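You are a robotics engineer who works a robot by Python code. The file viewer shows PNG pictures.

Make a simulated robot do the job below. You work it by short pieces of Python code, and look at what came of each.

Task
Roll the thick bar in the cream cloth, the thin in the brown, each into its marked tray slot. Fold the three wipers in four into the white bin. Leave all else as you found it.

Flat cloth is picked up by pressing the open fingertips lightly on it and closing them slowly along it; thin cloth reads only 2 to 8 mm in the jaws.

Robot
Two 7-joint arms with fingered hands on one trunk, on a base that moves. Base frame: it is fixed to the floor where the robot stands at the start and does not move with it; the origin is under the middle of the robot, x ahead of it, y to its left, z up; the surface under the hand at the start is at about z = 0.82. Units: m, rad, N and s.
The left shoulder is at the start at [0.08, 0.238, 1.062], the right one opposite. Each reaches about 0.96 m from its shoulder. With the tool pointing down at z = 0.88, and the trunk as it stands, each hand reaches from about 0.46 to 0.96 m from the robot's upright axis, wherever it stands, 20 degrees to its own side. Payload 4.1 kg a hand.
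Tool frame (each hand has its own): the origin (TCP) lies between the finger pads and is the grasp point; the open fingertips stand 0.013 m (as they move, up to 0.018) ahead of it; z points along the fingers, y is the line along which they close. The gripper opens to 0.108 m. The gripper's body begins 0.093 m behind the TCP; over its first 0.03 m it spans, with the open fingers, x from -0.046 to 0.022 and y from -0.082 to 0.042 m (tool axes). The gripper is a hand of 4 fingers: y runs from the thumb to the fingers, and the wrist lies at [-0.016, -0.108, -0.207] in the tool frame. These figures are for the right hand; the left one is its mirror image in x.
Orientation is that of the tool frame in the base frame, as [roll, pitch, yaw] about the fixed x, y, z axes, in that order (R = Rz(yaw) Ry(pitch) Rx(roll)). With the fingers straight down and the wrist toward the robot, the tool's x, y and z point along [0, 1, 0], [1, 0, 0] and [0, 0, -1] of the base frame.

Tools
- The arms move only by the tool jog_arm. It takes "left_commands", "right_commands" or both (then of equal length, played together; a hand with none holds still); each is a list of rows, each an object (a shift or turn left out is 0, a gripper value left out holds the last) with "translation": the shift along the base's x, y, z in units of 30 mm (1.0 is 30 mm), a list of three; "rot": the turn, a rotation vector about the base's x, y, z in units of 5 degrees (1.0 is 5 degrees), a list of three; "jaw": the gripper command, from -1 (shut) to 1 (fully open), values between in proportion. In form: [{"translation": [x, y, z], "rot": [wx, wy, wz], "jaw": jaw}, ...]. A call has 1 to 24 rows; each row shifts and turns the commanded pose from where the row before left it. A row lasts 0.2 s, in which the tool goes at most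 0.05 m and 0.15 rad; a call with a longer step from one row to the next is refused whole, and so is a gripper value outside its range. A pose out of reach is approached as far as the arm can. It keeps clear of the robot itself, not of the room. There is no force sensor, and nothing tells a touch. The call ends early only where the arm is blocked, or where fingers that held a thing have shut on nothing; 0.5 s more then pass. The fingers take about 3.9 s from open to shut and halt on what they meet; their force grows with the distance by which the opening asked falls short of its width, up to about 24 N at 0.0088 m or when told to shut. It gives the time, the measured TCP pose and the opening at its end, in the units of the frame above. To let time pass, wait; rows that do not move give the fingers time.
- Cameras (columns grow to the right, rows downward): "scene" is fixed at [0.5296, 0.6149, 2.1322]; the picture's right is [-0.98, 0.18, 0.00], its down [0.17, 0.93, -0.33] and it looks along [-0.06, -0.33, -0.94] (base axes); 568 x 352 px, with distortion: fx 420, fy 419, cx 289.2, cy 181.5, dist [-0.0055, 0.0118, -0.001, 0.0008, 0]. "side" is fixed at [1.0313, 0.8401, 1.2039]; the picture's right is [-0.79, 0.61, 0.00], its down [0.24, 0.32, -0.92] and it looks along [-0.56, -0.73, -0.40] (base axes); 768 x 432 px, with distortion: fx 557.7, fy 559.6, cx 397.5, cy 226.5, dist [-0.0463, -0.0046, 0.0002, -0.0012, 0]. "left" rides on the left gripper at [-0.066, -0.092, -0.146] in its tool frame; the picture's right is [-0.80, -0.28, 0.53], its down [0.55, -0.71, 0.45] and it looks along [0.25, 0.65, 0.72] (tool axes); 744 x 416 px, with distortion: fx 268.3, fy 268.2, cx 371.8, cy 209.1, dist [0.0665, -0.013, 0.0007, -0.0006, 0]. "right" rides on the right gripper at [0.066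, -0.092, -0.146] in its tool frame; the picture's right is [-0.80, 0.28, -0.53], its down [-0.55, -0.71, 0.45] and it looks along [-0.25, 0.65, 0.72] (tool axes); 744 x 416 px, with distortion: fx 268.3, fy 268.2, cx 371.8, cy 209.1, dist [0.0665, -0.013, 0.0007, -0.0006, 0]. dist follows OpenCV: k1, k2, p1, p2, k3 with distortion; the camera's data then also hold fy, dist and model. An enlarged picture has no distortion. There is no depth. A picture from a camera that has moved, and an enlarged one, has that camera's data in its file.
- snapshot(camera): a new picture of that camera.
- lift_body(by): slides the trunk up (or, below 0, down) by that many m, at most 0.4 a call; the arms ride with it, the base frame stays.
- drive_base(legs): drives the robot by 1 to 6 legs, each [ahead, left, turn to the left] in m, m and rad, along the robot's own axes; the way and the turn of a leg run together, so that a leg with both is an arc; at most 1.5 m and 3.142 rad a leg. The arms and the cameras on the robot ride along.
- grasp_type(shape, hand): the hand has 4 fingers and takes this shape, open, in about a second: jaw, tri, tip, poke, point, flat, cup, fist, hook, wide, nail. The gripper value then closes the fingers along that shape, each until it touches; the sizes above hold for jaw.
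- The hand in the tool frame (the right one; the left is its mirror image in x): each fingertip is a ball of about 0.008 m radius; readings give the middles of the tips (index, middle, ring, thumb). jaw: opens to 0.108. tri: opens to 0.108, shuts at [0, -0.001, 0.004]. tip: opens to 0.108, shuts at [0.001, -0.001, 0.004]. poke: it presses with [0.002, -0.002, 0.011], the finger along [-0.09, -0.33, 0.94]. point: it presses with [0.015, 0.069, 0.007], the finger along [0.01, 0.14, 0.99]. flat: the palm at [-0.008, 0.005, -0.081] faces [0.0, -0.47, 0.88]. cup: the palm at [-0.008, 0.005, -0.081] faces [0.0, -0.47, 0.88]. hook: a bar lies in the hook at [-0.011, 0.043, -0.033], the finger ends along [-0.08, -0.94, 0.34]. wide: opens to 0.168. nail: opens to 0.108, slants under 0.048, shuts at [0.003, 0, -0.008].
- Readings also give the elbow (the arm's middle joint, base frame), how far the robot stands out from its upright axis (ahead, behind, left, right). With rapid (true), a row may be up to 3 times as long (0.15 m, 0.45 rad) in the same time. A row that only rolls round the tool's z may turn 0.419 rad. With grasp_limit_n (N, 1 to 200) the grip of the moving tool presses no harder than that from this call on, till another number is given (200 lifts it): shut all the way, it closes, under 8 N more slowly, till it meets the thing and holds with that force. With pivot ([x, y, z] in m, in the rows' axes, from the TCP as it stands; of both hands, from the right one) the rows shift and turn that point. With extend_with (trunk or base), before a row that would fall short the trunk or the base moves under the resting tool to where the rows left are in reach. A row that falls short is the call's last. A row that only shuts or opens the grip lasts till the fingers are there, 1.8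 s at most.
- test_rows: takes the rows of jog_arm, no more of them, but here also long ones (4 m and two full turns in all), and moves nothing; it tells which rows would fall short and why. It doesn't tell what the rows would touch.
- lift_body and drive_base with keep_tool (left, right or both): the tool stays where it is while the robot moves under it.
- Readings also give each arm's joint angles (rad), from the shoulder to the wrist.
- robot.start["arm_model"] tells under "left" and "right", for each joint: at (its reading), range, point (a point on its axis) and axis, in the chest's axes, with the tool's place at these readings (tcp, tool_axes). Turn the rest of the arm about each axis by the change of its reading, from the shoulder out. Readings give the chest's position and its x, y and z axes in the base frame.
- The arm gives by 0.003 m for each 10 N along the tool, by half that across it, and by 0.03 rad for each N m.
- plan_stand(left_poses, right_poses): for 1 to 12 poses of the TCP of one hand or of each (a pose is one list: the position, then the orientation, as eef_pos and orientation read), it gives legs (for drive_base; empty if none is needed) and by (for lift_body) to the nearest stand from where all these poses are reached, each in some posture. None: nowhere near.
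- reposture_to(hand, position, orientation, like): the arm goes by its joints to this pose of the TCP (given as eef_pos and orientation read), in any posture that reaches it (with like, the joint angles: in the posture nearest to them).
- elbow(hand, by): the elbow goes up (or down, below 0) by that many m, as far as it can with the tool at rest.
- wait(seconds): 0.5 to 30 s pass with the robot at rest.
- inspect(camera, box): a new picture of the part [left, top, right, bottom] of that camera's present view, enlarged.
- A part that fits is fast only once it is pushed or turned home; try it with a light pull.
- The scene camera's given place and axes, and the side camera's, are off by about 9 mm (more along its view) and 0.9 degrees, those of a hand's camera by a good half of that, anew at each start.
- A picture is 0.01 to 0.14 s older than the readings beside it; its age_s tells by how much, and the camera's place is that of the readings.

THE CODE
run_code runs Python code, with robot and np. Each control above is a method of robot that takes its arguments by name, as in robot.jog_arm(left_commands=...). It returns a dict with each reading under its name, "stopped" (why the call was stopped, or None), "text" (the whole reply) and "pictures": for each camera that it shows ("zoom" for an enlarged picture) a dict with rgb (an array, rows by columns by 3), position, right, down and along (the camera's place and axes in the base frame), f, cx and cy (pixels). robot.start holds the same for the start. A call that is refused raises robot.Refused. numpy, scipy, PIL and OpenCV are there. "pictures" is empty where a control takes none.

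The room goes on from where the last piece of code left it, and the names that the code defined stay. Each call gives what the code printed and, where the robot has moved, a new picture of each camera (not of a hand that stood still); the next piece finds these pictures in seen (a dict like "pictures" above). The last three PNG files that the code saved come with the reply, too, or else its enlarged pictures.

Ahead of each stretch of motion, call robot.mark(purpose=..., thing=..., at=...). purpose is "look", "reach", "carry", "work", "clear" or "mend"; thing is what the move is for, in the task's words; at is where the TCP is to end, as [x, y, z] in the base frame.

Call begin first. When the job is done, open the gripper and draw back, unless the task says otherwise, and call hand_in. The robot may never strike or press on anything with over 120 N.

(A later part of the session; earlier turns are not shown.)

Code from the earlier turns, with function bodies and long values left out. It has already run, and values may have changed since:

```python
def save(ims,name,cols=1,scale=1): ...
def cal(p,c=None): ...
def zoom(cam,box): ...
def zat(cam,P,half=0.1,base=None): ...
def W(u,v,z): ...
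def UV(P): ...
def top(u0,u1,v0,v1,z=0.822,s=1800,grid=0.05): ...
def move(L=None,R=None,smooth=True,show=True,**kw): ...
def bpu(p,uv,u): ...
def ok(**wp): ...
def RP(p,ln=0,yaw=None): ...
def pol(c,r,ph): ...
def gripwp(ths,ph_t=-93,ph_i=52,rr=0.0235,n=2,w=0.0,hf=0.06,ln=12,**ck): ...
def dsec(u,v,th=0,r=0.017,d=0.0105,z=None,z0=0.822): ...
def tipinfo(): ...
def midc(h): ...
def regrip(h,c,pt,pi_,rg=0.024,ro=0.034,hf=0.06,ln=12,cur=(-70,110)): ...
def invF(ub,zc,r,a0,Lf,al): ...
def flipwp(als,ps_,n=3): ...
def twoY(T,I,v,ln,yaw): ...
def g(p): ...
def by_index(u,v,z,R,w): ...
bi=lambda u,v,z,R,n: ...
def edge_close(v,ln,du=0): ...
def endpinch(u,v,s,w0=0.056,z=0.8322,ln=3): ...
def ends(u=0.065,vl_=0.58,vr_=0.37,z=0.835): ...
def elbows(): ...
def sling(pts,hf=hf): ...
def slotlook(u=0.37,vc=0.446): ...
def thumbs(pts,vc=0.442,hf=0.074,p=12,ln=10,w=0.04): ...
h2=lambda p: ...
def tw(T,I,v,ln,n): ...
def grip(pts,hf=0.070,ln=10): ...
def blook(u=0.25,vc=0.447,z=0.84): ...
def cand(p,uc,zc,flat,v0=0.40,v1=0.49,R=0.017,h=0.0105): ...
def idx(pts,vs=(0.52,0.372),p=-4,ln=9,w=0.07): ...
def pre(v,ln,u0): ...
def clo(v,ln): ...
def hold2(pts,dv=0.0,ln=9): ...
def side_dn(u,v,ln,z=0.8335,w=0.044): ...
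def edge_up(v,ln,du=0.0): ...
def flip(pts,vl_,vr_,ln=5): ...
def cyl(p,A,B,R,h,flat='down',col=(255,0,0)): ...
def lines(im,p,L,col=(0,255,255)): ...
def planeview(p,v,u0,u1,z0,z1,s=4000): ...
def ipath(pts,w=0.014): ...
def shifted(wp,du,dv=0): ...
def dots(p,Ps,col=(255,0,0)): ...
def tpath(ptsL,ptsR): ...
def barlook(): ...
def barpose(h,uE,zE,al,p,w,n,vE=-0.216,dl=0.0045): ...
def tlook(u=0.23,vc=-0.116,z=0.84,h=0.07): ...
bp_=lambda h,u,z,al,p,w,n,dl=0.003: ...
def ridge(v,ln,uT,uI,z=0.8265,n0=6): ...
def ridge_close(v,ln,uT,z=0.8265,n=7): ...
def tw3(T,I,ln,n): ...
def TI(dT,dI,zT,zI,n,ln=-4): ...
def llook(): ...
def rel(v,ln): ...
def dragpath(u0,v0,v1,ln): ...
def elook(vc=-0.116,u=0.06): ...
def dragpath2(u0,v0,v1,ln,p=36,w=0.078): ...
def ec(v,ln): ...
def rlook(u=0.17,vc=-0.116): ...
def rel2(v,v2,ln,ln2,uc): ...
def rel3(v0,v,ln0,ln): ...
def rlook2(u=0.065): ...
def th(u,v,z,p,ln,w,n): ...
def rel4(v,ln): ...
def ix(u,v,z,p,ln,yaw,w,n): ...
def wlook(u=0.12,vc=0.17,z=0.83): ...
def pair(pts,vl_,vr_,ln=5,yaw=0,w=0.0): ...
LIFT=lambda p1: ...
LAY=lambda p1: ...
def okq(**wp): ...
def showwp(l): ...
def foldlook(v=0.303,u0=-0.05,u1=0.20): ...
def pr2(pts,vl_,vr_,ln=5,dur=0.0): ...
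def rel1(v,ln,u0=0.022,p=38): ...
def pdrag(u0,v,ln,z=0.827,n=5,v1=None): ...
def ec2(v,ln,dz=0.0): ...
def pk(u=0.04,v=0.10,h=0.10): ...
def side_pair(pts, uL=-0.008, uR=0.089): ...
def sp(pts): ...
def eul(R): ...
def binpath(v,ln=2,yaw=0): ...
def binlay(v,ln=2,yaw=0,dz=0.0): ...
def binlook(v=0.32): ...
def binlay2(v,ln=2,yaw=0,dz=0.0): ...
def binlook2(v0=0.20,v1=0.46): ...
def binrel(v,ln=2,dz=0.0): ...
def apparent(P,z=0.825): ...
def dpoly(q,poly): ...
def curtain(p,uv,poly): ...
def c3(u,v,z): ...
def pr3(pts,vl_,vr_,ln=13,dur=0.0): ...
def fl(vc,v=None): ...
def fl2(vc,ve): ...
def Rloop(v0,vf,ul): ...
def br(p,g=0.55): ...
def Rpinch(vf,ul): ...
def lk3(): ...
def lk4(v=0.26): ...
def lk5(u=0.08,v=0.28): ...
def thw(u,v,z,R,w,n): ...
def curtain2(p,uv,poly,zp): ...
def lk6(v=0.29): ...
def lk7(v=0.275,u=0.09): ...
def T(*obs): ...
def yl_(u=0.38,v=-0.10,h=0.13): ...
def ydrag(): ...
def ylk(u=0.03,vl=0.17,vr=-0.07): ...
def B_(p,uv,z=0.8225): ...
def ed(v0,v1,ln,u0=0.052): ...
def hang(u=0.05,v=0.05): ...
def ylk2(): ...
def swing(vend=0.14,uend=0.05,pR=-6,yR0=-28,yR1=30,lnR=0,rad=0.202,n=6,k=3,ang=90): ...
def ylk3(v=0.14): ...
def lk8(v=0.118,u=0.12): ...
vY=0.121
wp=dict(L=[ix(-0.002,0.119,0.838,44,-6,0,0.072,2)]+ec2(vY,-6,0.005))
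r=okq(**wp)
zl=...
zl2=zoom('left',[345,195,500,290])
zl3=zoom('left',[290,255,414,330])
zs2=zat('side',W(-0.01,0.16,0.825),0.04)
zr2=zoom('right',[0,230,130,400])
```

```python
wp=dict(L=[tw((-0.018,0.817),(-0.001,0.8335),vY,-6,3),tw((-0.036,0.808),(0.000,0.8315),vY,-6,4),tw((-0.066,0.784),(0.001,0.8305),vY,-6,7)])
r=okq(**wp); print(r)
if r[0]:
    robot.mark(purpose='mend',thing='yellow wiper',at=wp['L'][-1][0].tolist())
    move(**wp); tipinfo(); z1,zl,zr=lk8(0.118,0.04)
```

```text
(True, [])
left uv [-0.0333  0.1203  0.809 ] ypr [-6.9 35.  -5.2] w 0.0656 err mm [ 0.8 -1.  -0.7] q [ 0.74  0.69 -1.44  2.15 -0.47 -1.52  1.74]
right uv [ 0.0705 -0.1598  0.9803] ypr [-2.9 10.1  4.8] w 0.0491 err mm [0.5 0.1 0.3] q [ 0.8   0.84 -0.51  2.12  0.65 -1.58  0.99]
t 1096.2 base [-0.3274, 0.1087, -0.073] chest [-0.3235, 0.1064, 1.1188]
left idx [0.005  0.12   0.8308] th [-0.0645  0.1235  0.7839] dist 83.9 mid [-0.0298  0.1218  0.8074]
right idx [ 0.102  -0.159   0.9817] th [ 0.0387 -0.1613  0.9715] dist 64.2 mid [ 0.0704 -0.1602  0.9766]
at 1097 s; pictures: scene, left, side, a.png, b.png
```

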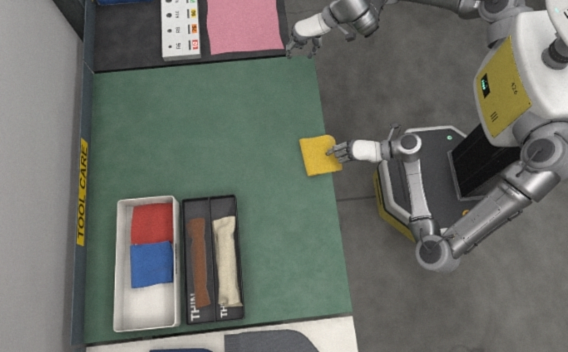

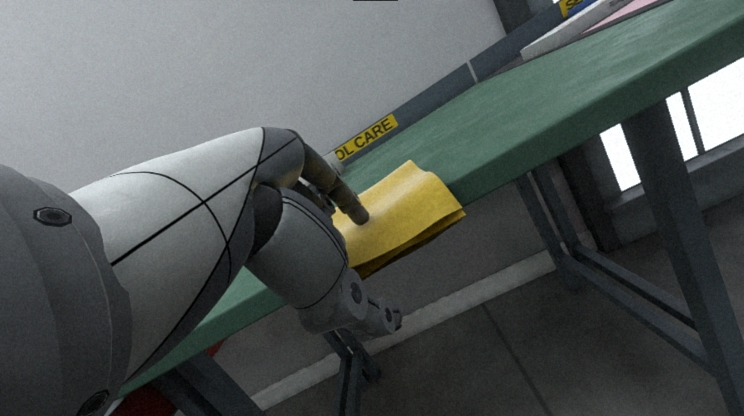

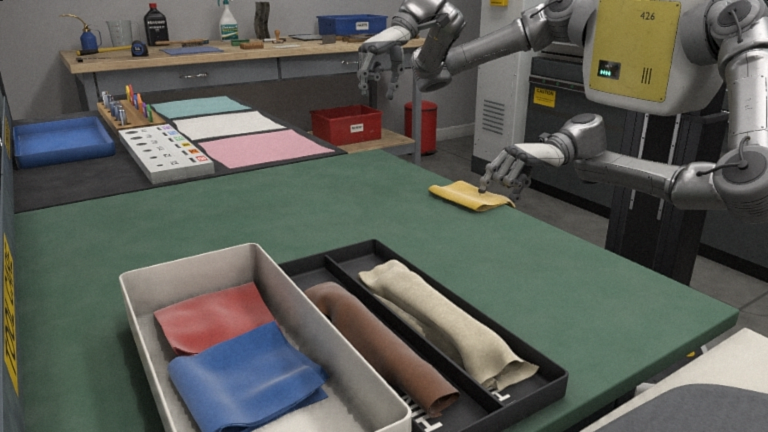

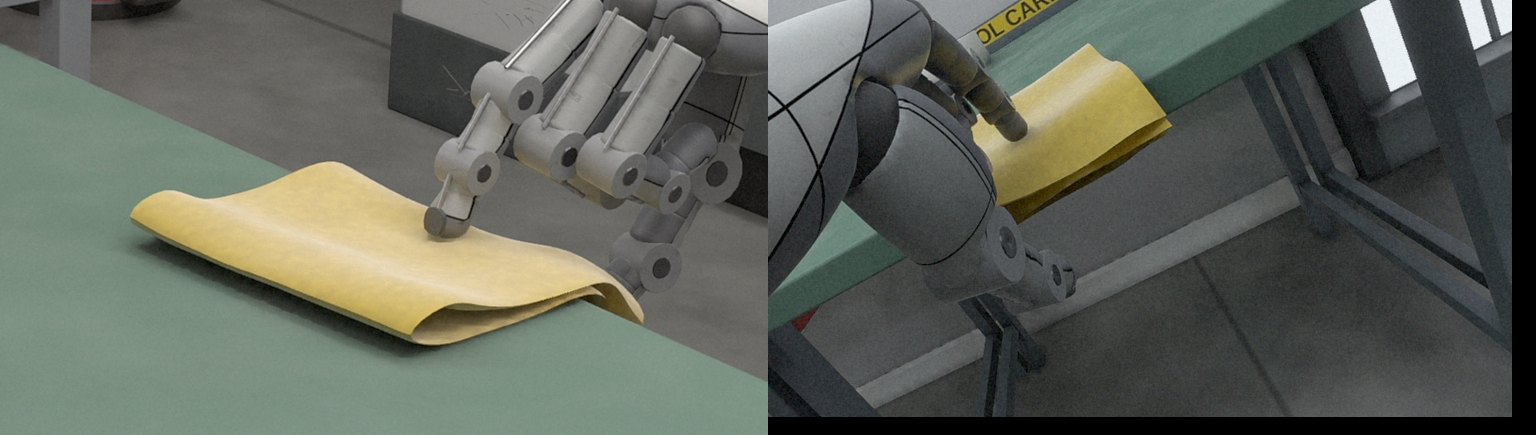

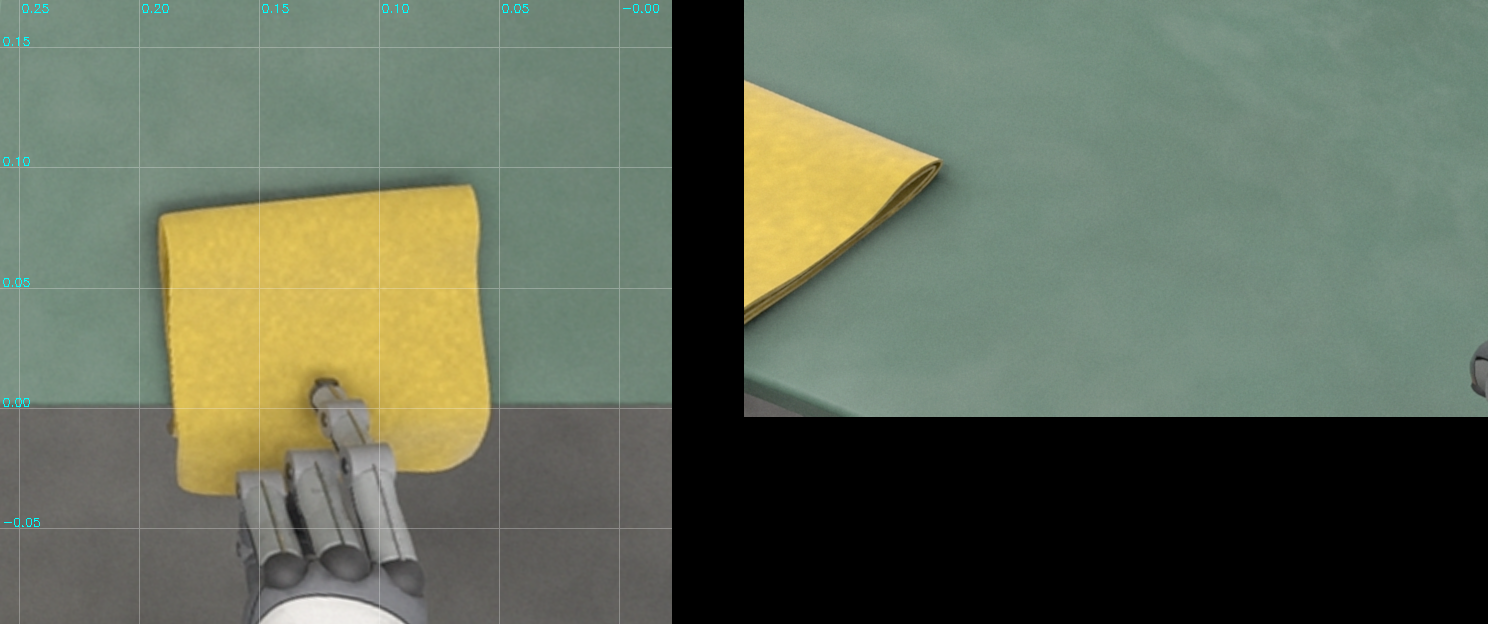

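```python
wp=dict(L=[ix(0.005,0.121,0.8292,35,-6,0,0.066,1),ix(0.028,0.121,0.8292,35,-6,-5,0.066,5)])
r=okq(**wp); print(r)
if r[0]:
    move(**wp); tipinfo(); z1,zl,zr=lk8(0.118,0.04)
```

```text
(True, [])
left uv [-0.0082  0.1241  0.8092] ypr [-12.2  35.6  -5.2] w 0.068 err mm [-0.4 -0.4  0.9] q [ 0.78  0.76 -1.44  2.1  -0.45 -1.34  1.77]
right uv [ 0.0702 -0.16    0.9807] ypr [-2.9 10.1  4.8] w 0.0491 err mm [0.2 0.  0.7] q [ 0.8   0.84 -0.51  2.12  0.65 -1.58  0.99]
t 1099.0 base [-0.3274, 0.1087, -0.073] chest [-0.3238, 0.1064, 1.1198]
left idx [0.0267 0.1206 0.8289] th [-0.0387  0.13    0.7838] dist 80.0 mid [-0.006   0.1253  0.8064]
right idx [ 0.1017 -0.1591  0.9821] th [ 0.0384 -0.1614  0.9719] dist 64.2 mid [ 0.07   -0.1602  0.977 ]
at 1099 s; pictures: scene, left, side, a.png, b.png
```

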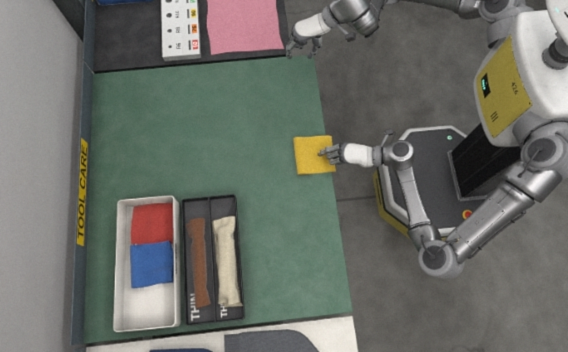

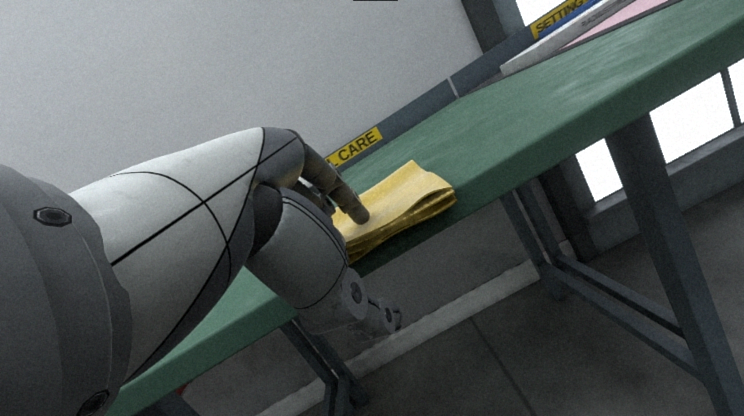

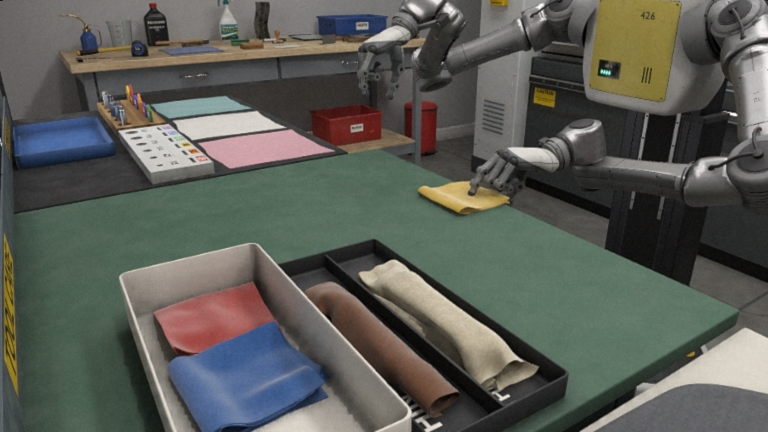

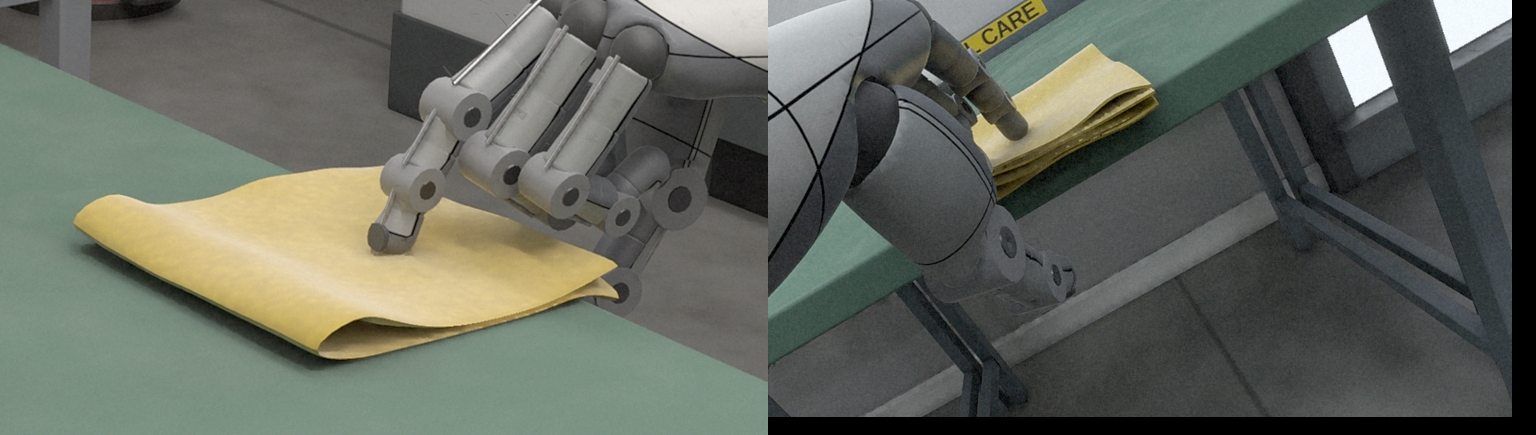

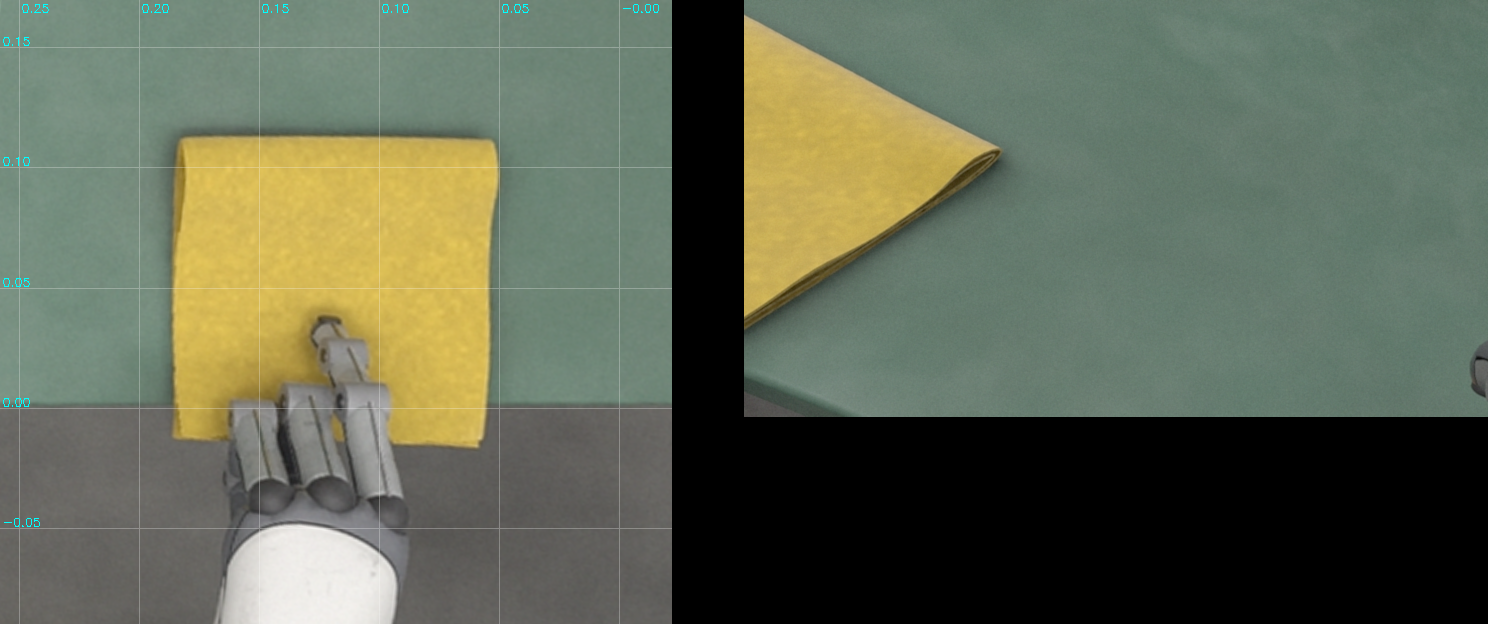

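```python
vY=0.123
wp=dict(L=[ix(0.0225,0.121,0.8292,35,-6,-5,0.068,2),ix(0.021,0.121,0.842,37,-6,-3,0.068,2),ix(-0.002,0.122,0.840,46,-6,0,0.068,3)]+ec2(vY,-6,0.005))
r=okq(**wp); print(r)
if r[0]:
    robot.mark(purpose='reach',thing='yellow wiper',at=wp['L'][-2][0].tolist())
    move(**wp); tipinfo(); z1,zl,zr=lk8(0.118,0.04)
    zl2=zoom('left',[345,195,500,290]); zl3=zoom('left',[290,255,414,330]); save([br(zl2,0.45),br(zl3,0.45)],'c.png',2)
```

```text
(True, [])
left uv [-0.0078  0.122   0.8341] ypr [-8.8 55.2 -3.6] w 0.0064 err mm [ 0.2 -1.1  0.1] q [ 0.73  0.68 -1.49  1.97 -0.87 -1.46  1.87]
right uv [ 0.0702 -0.1599  0.9806] ypr [-2.9 10.1  4.8] w 0.0491 err mm [0.2 0.1 0.6] q [ 0.8   0.84 -0.51  2.12  0.65 -1.58  0.99]
t 1105.8 base [-0.3274, 0.1087, -0.073] chest [-0.3235, 0.1064, 1.12]
left idx [0.0084 0.1216 0.8497] th [-0.0054  0.1199  0.8308] dist 23.5 mid [0.0015 0.1208 0.8402]
right idx [ 0.1017 -0.159   0.982 ] th [ 0.0384 -0.1613  0.9718] dist 64.2 mid [ 0.07   -0.1602  0.9769]
at 1106 s; pictures: scene, left, side, a.png, b.png, c.png
```

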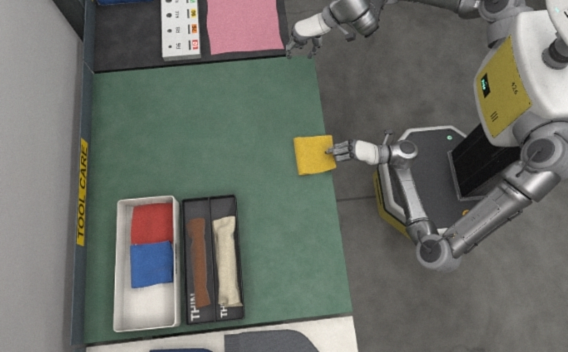

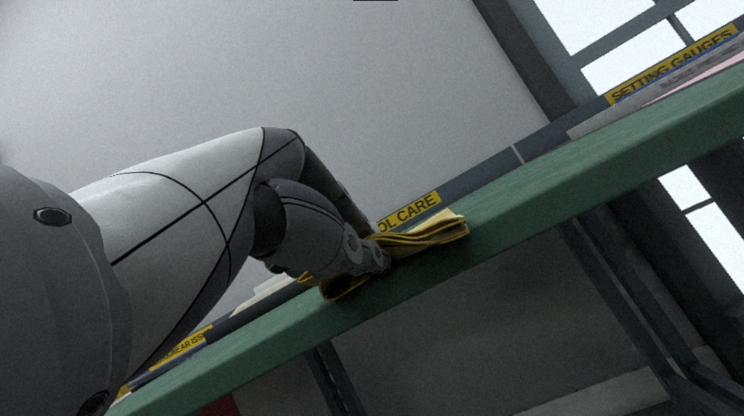

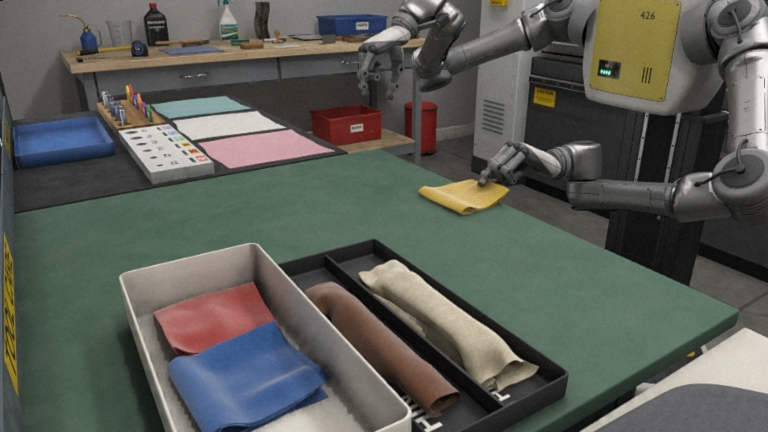

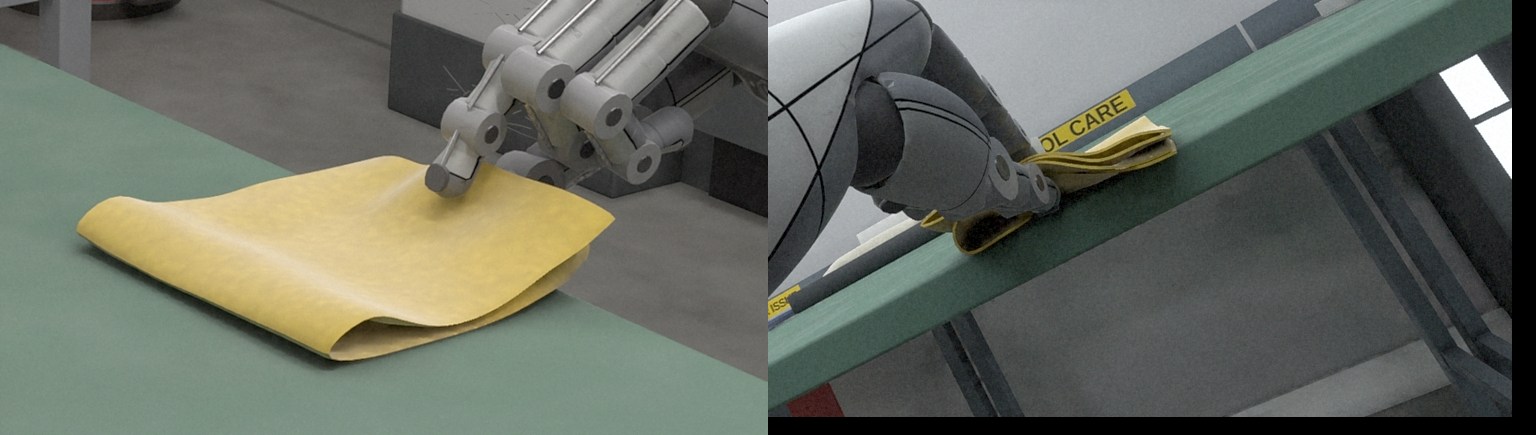

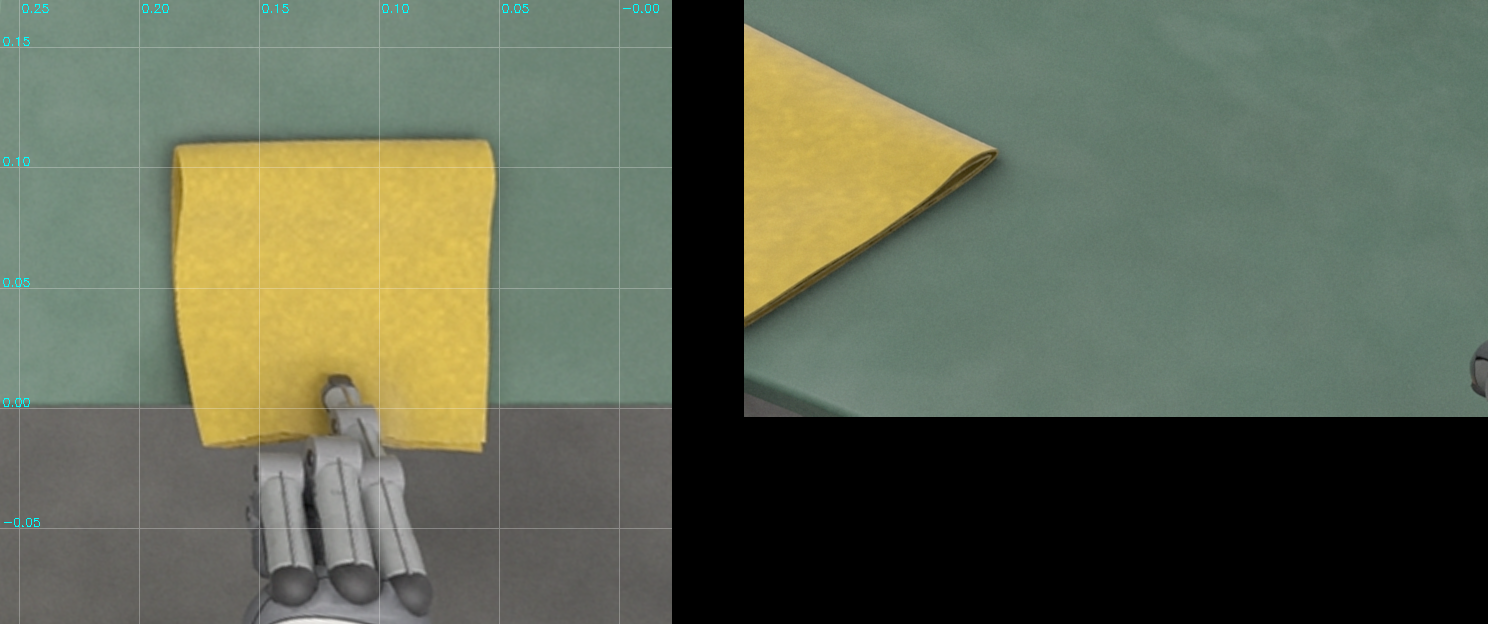

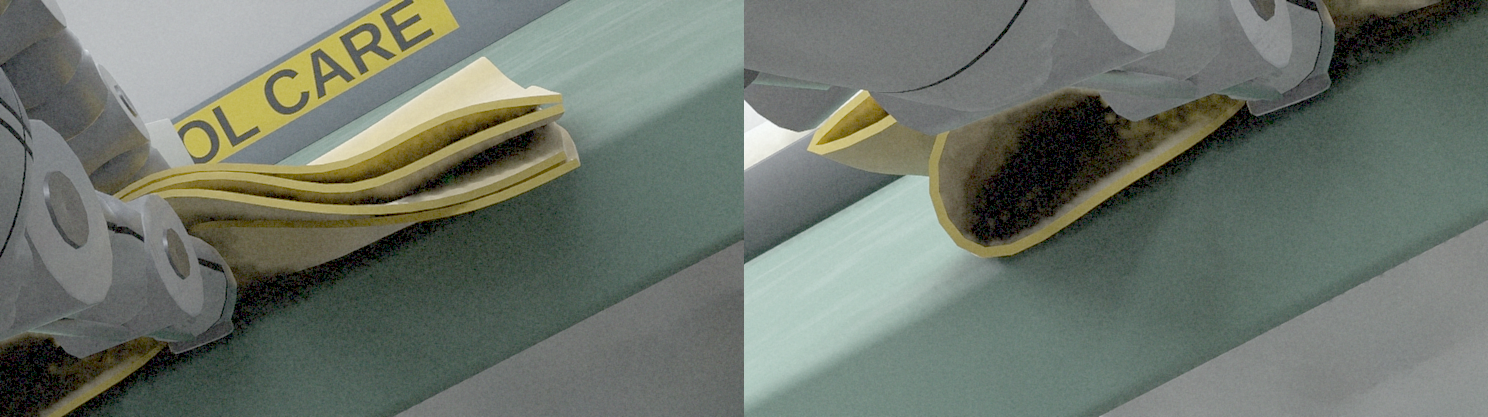

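```python
for nm,p,pxs in[('left hem',zl3,[(246,250),(380,185),(495,105)]),('right hem',zl2,[(578,165),(440,215),(330,222),(215,222),(195,238)]),('right fold line',zl2,[(400,232),(300,268),(240,280)])]:
    print(nm)
    for px in pxs: print('  ',px,[bpu(p,px,u).round(4).tolist() for u in(0.004,-0.004,-0.010,-0.016)])
zl4=zoom('left',[355,225,440,285]); zs2=zat('side',W(-0.005,0.15,0.83),0.035); zr2=zoom('right',[0,150,200,416])
save([br(zl4,0.4),br(zs2,0.6)],'a.png',2)
print(cal(zl2)['position'],UV(cal(zl2)['position']))
```

```text
left hem
   (246, 250) [[0.004, 0.1679, 0.8234], [-0.004, 0.1639, 0.8243], [-0.01, 0.1609, 0.825], [-0.016, 0.1579, 0.8257]]
   (380, 185) [[0.004, 0.1468, 0.8226], [-0.004, 0.1437, 0.8236], [-0.01, 0.1414, 0.8243], [-0.016, 0.139, 0.825]]
   (495, 105) [[0.004, 0.1279, 0.8247], [-0.004, 0.1255, 0.8256], [-0.01, 0.1238, 0.8262], [-0.016, 0.122, 0.8269]]
right hem
   (578, 165) [[0.004, 0.0555, 0.8189], [-0.004, 0.0562, 0.82], [-0.01, 0.0567, 0.8208], [-0.016, 0.0572, 0.8217]]
   (440, 215) [[0.004, 0.0776, 0.8221], [-0.004, 0.0774, 0.8231], [-0.01, 0.0772, 0.8238], [-0.016, 0.077, 0.8245]]
   (330, 222) [[0.004, 0.0934, 0.8293], [-0.004, 0.0925, 0.83], [-0.01, 0.0918, 0.8305], [-0.016, 0.0911, 0.831]]
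   (215, 222) [[0.004, 0.1099, 0.8382], [-0.004, 0.1083, 0.8385], [-0.01, 0.1071, 0.8387], [-0.016, 0.1059, 0.839]]
   (195, 238) [[0.004, 0.1141, 0.8375], [-0.004, 0.1123, 0.8378], [-0.01, 0.111, 0.8381], [-0.016, 0.1097, 0.8383]]
right fold line
   (400, 232) [[0.004, 0.0844, 0.8227], [-0.004, 0.0839, 0.8236], [-0.01, 0.0835, 0.8243], [-0.016, 0.0831, 0.8251]]
   (300, 268) [[0.004, 0.1013, 0.8251], [-0.004, 0.1001, 0.826], [-0.01, 0.0992, 0.8266], [-0.016, 0.0982, 0.8273]]
   (240, 280) [[0.004, 0.1109, 0.828], [-0.004, 0.1093, 0.8287], [-0.01, 0.1081, 0.8293], [-0.016, 0.1069, 0.8298]]
[0.08632991 0.08409751 0.84557623] [-0.1889  0.0716  0.8456]
at 1106 s; pictures: a.png
```

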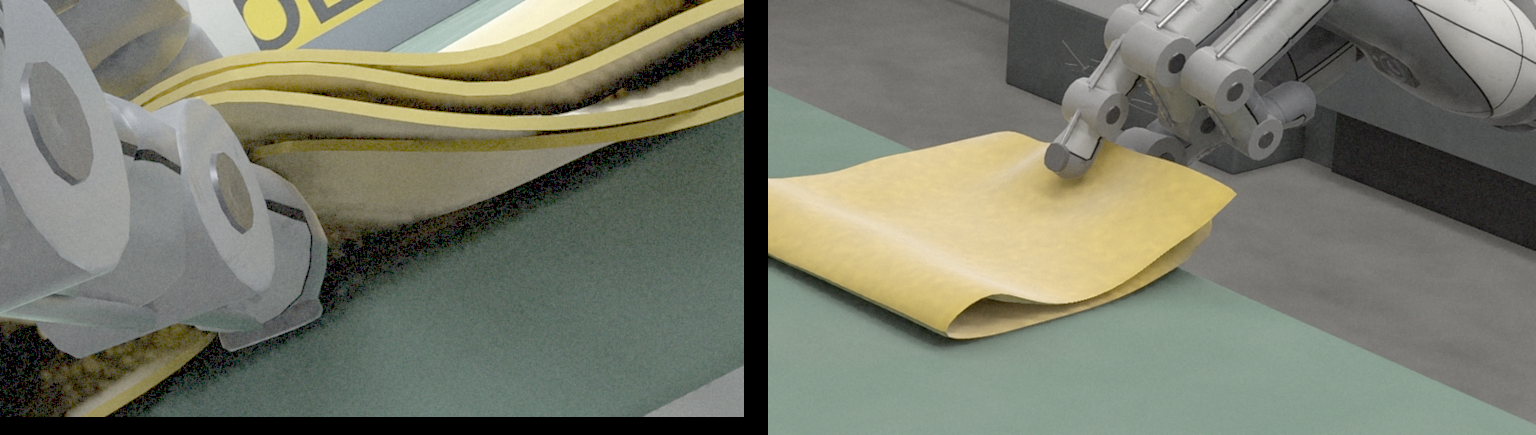

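```python
wp=dict(L=[(W(-0.009,vY,0.833),RP(55,-6),0.026,4),tw((-0.034,0.795),(0.012,0.845),vY,-6,5),tw((-0.030,0.778),(0.014,0.8295),vY,-6,3),tw((-0.036,0.778),(0.008,0.8295),vY,-6,2)])
r=okq(**wp); print(r)
if r[0]:
    robot.mark(purpose='mend',thing='yellow wiper',at=wp['L'][-1][0].tolist())
    move(**wp); tipinfo(); z1,zl,zr=lk8(0.118,0.04)
    zl2=zoom('left',[325,175,480,270]); save([br(zl2,0.45)],'c.png',1)
```

```text
(True, [])
left uv [-0.0156  0.1225  0.8063] ypr [-8.4 49.9 -4.2] w 0.0539 err mm [ 0.6 -0.8  0.6] q [ 0.7   0.67 -1.49  1.98 -0.8  -1.45  1.87]
right uv [ 0.0702 -0.1599  0.9805] ypr [-2.9 10.1  4.8] w 0.0491 err mm [0.2 0.1 0.5] q [ 0.8   0.84 -0.51  2.12  0.65 -1.58  0.99]
t 1110.3 base [-0.3274, 0.1087, -0.073] chest [-0.3237, 0.1064, 1.1196]
left idx [0.01   0.1227 0.8298] th [-0.0351  0.1248  0.7783] dist 68.5 mid [-0.0125  0.1238  0.804 ]
right idx [ 0.1017 -0.159   0.9819] th [ 0.0384 -0.1613  0.9717] dist 64.2 mid [ 0.07   -0.1602  0.9768]
at 1110 s; pictures: scene, left, side, a.png, b.png, c.png
```

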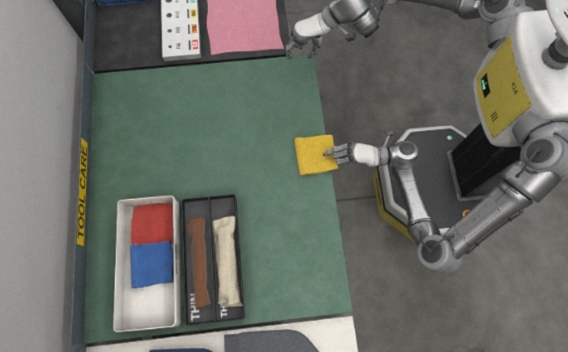

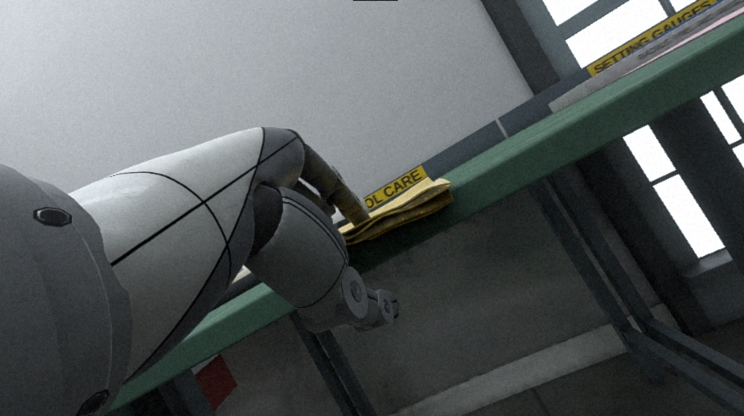

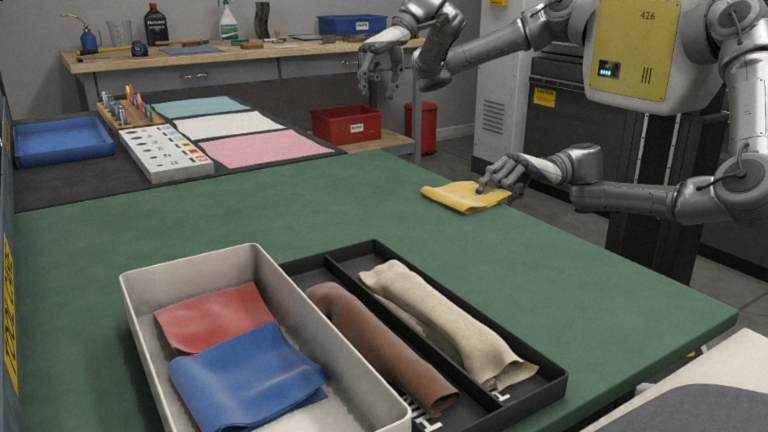

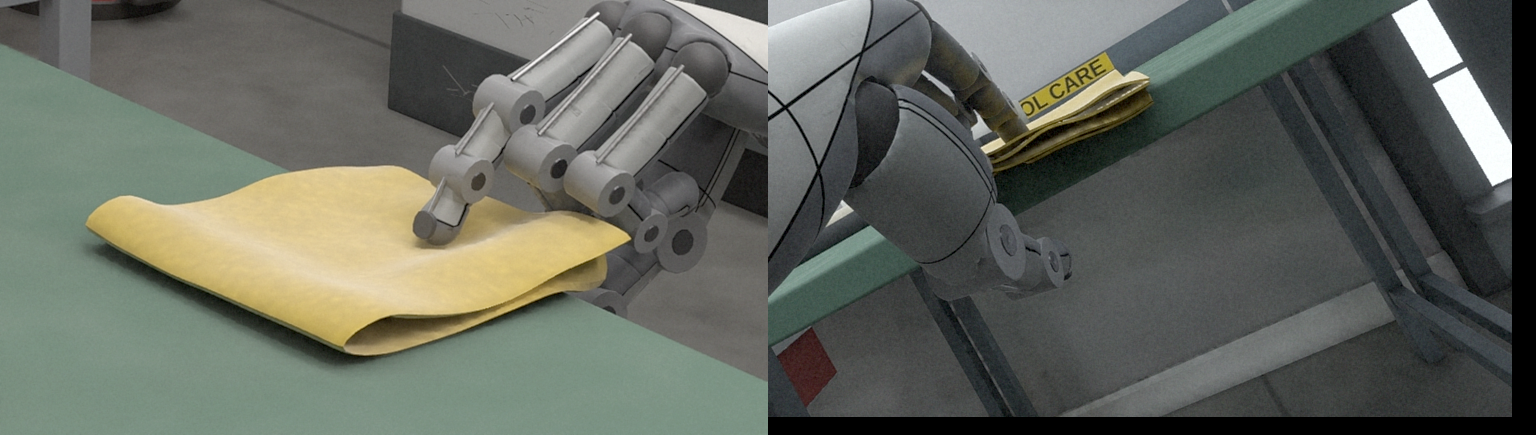

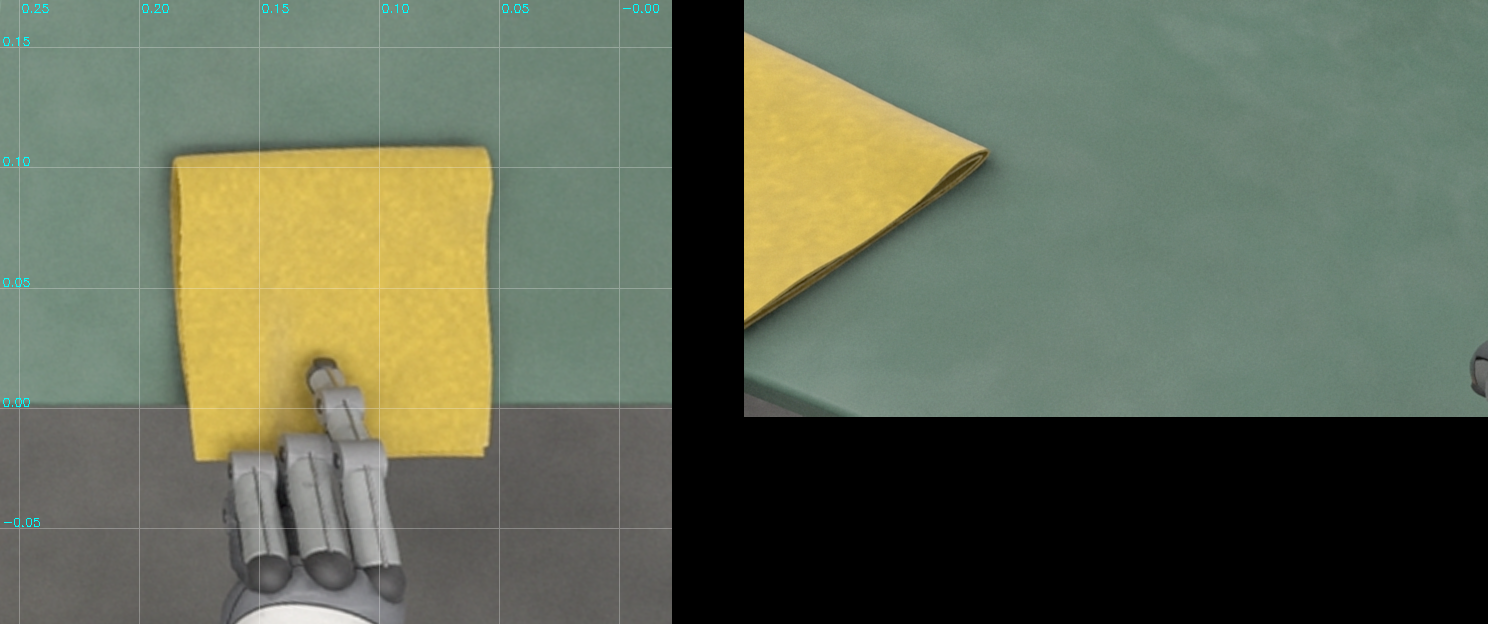

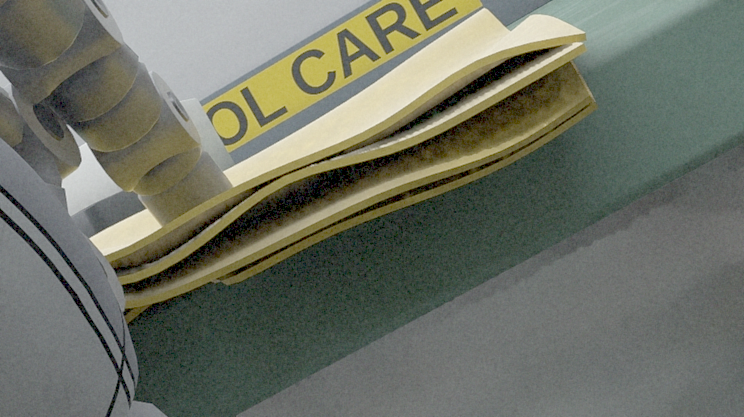

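```python
for px in[(215,282),(125,320),(330,238)]: print(px,[bpu(zl2,px,u).round(4).tolist() for u in(-0.004,-0.012,-0.020)])
vY=0.119
wp=dict(L=[tw((-0.030,0.786),(0.010,0.841),vY+0.002,-6,2),tw((-0.0150,0.790),(0.007,0.841),vY,-6,5),tw((-0.0138,0.799),(0.004,0.841),vY,-6,3)])
r=okq(**wp); print(r)
if r[0]:
    robot.mark(purpose='reach',thing='yellow wiper',at=W(-0.010,vY,0.833).tolist())
    move(**wp); tipinfo()
    zl2=zoom('left',[335,185,490,290]); zl3=zoom('left',[280,235,420,330]); zs2=zat('side',W(-0.005,0.15,0.83),0.04); save([br(zl2,0.45),br(zl3,0.45),br(zs2,0.7)],'a.png',2)
```

```text
(215, 282) [[-0.004, 0.1207, 0.8198], [-0.012, 0.1187, 0.8204], [-0.02, 0.1166, 0.821]]
(125, 320) [[-0.004, 0.1375, 0.8216], [-0.012, 0.1348, 0.8221], [-0.02, 0.1321, 0.8227]]
(330, 238) [[-0.004, 0.1003, 0.8168], [-0.012, 0.0991, 0.8176], [-0.02, 0.0979, 0.8183]]
(True, [])
left uv [-0.007   0.1183  0.8216] ypr [-9.2 67.3 -2.4] w 0.0301 err mm [ 0.6 -1.1  0.4] q [ 0.7   0.63 -1.53  1.79 -1.13 -1.49  2.01]
right uv [ 0.0702 -0.1599  0.9805] ypr [-2.9 10.1  4.8] w 0.0491 err mm [0.2 0.1 0.5] q [ 0.8   0.84 -0.51  2.12  0.65 -1.58  0.99]
t 1112.7 base [-0.3274, 0.1087, -0.073] chest [-0.3235, 0.1063, 1.1197]
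left idx [0.004  0.1173 0.8385] th [-0.0136  0.1192  0.8005] dist 41.9 mid [-0.0048  0.1182  0.8195]
right idx [ 0.1017 -0.159   0.9819] th [ 0.0384 -0.1613  0.9717] dist 64.2 mid [ 0.07   -0.1602  0.9768]
at 1113 s; pictures: scene, left, side, a.png
```

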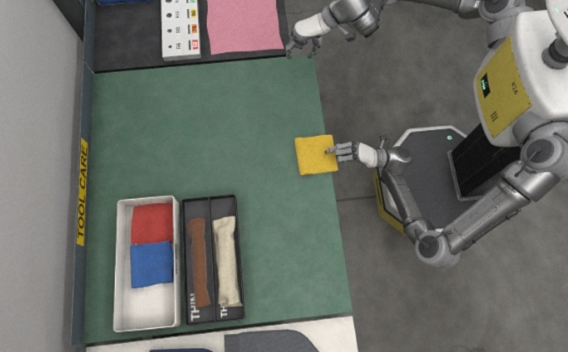

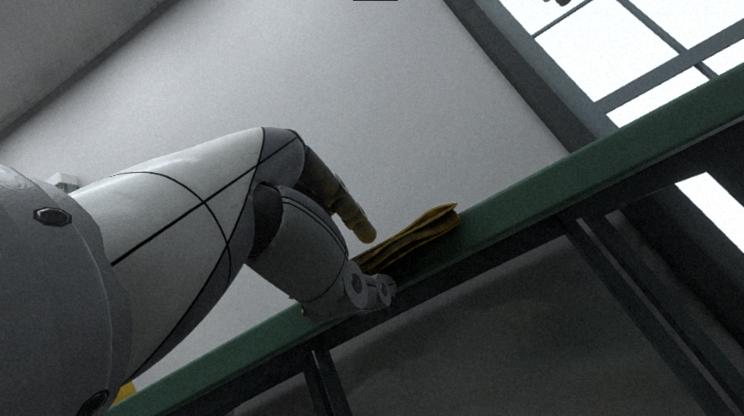

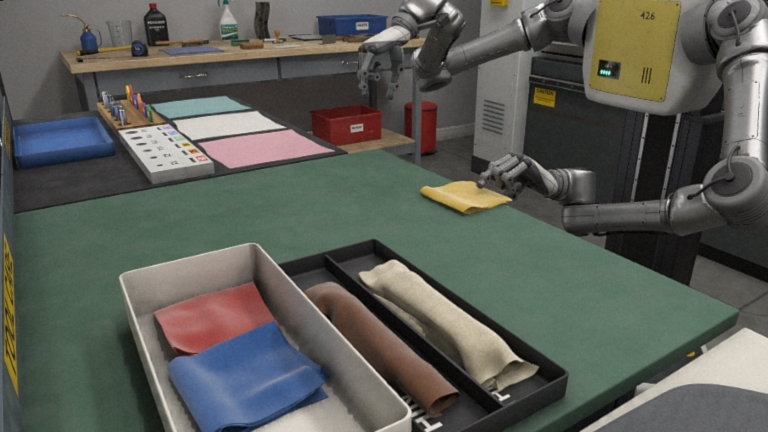

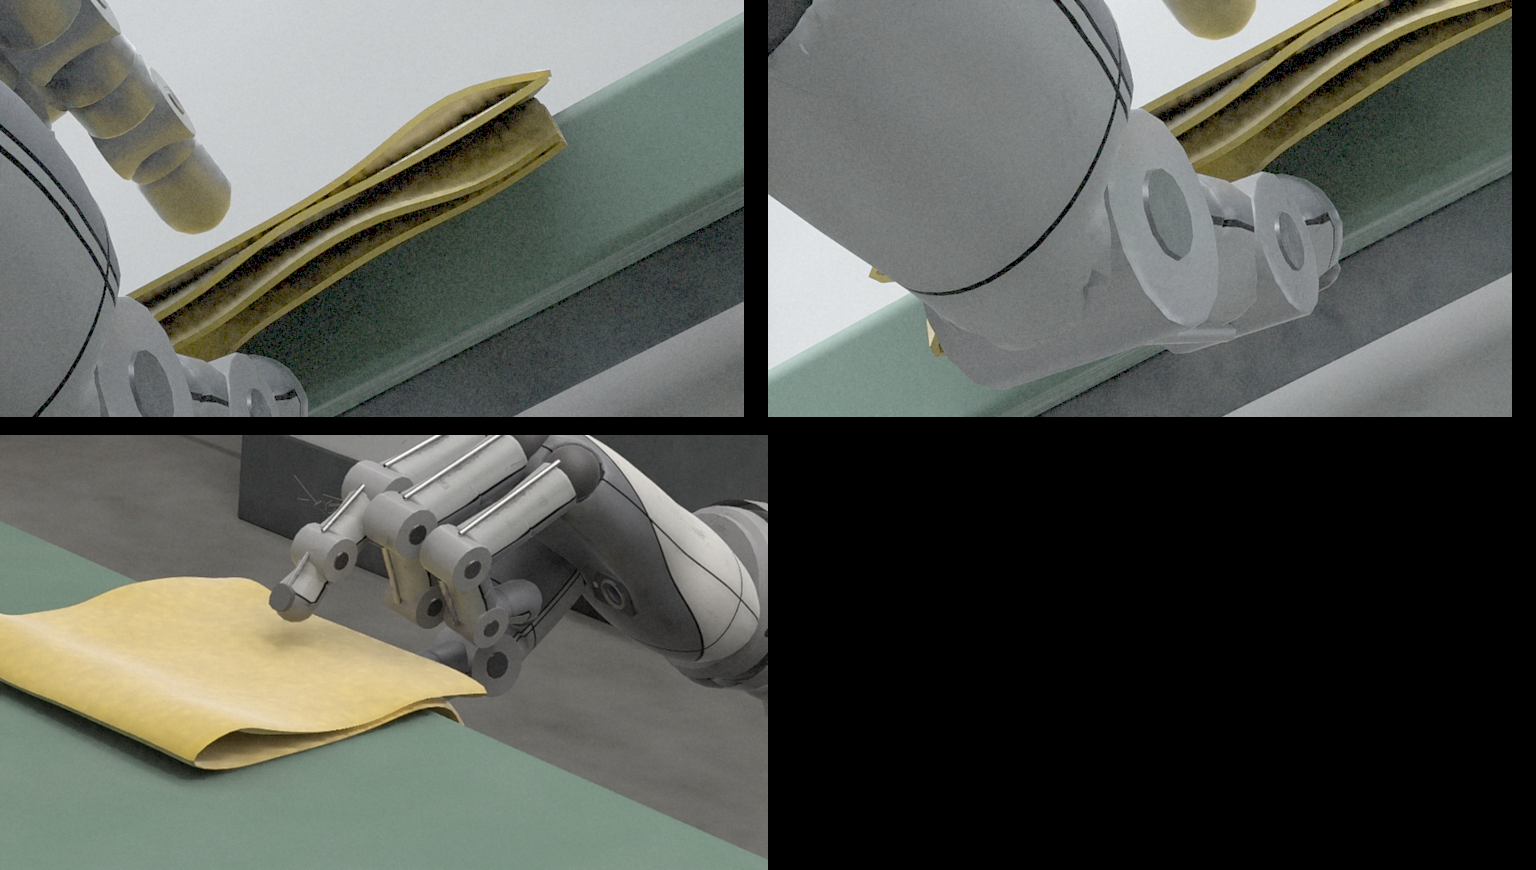

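```python
vY=0.101
wp=dict(L=[tw((-0.0150,0.792),(0.005,0.839),0.113,-6,2),tw((-0.0138,0.793),(0.005,0.840),vY,-6,2),tw((-0.0135,0.806),(0.002,0.843),vY,-6,4),tw((-0.0145,0.818),(-0.002,0.845),vY,-6,4)])
r=okq(**wp); print(r)
def hem():
    zl2=zoom('left',[335,195,490,290]); zl3=zoom('left',[280,235,420,330]); zs2=zat('side',W(-0.005,0.13,0.83),0.04); a=top(-0.06,0.13,0.02,0.22,0.828,2200,0.05)
    save([br(zl2,0.45),br(zl3,0.45),br(zs2,0.7),br({'rgb':a},0.8)],'a.png',2); return zl2,zl3,zs2
if r[0]:
    move(**wp); tipinfo(); zl2,zl3,zs2=hem()
```

```text
(True, [])
left uv [-0.0108  0.1     0.8331] ypr [-9.2 65.5 -2.6] w 0.0158 err mm [ 0.1 -1.3  0.3] q [ 0.71  0.6  -1.52  1.83 -1.08 -1.5   1.94]
right uv [ 0.0702 -0.16    0.9806] ypr [-2.9 10.1  4.8] w 0.0491 err mm [0.2 0.  0.6] q [ 0.8   0.84 -0.51  2.12  0.65 -1.58  0.99]
t 1115.8 base [-0.3274, 0.1087, -0.073] chest [-0.3236, 0.1063, 1.1195]
left idx [-0.0023  0.0989  0.8436] th [-0.0154  0.0991  0.8206] dist 26.5 mid [-0.0088  0.099   0.8321]
right idx [ 0.1017 -0.1591  0.982 ] th [ 0.0384 -0.1614  0.9718] dist 64.2 mid [ 0.07   -0.1602  0.9769]
at 1116 s; pictures: scene, left, side, a.png
```

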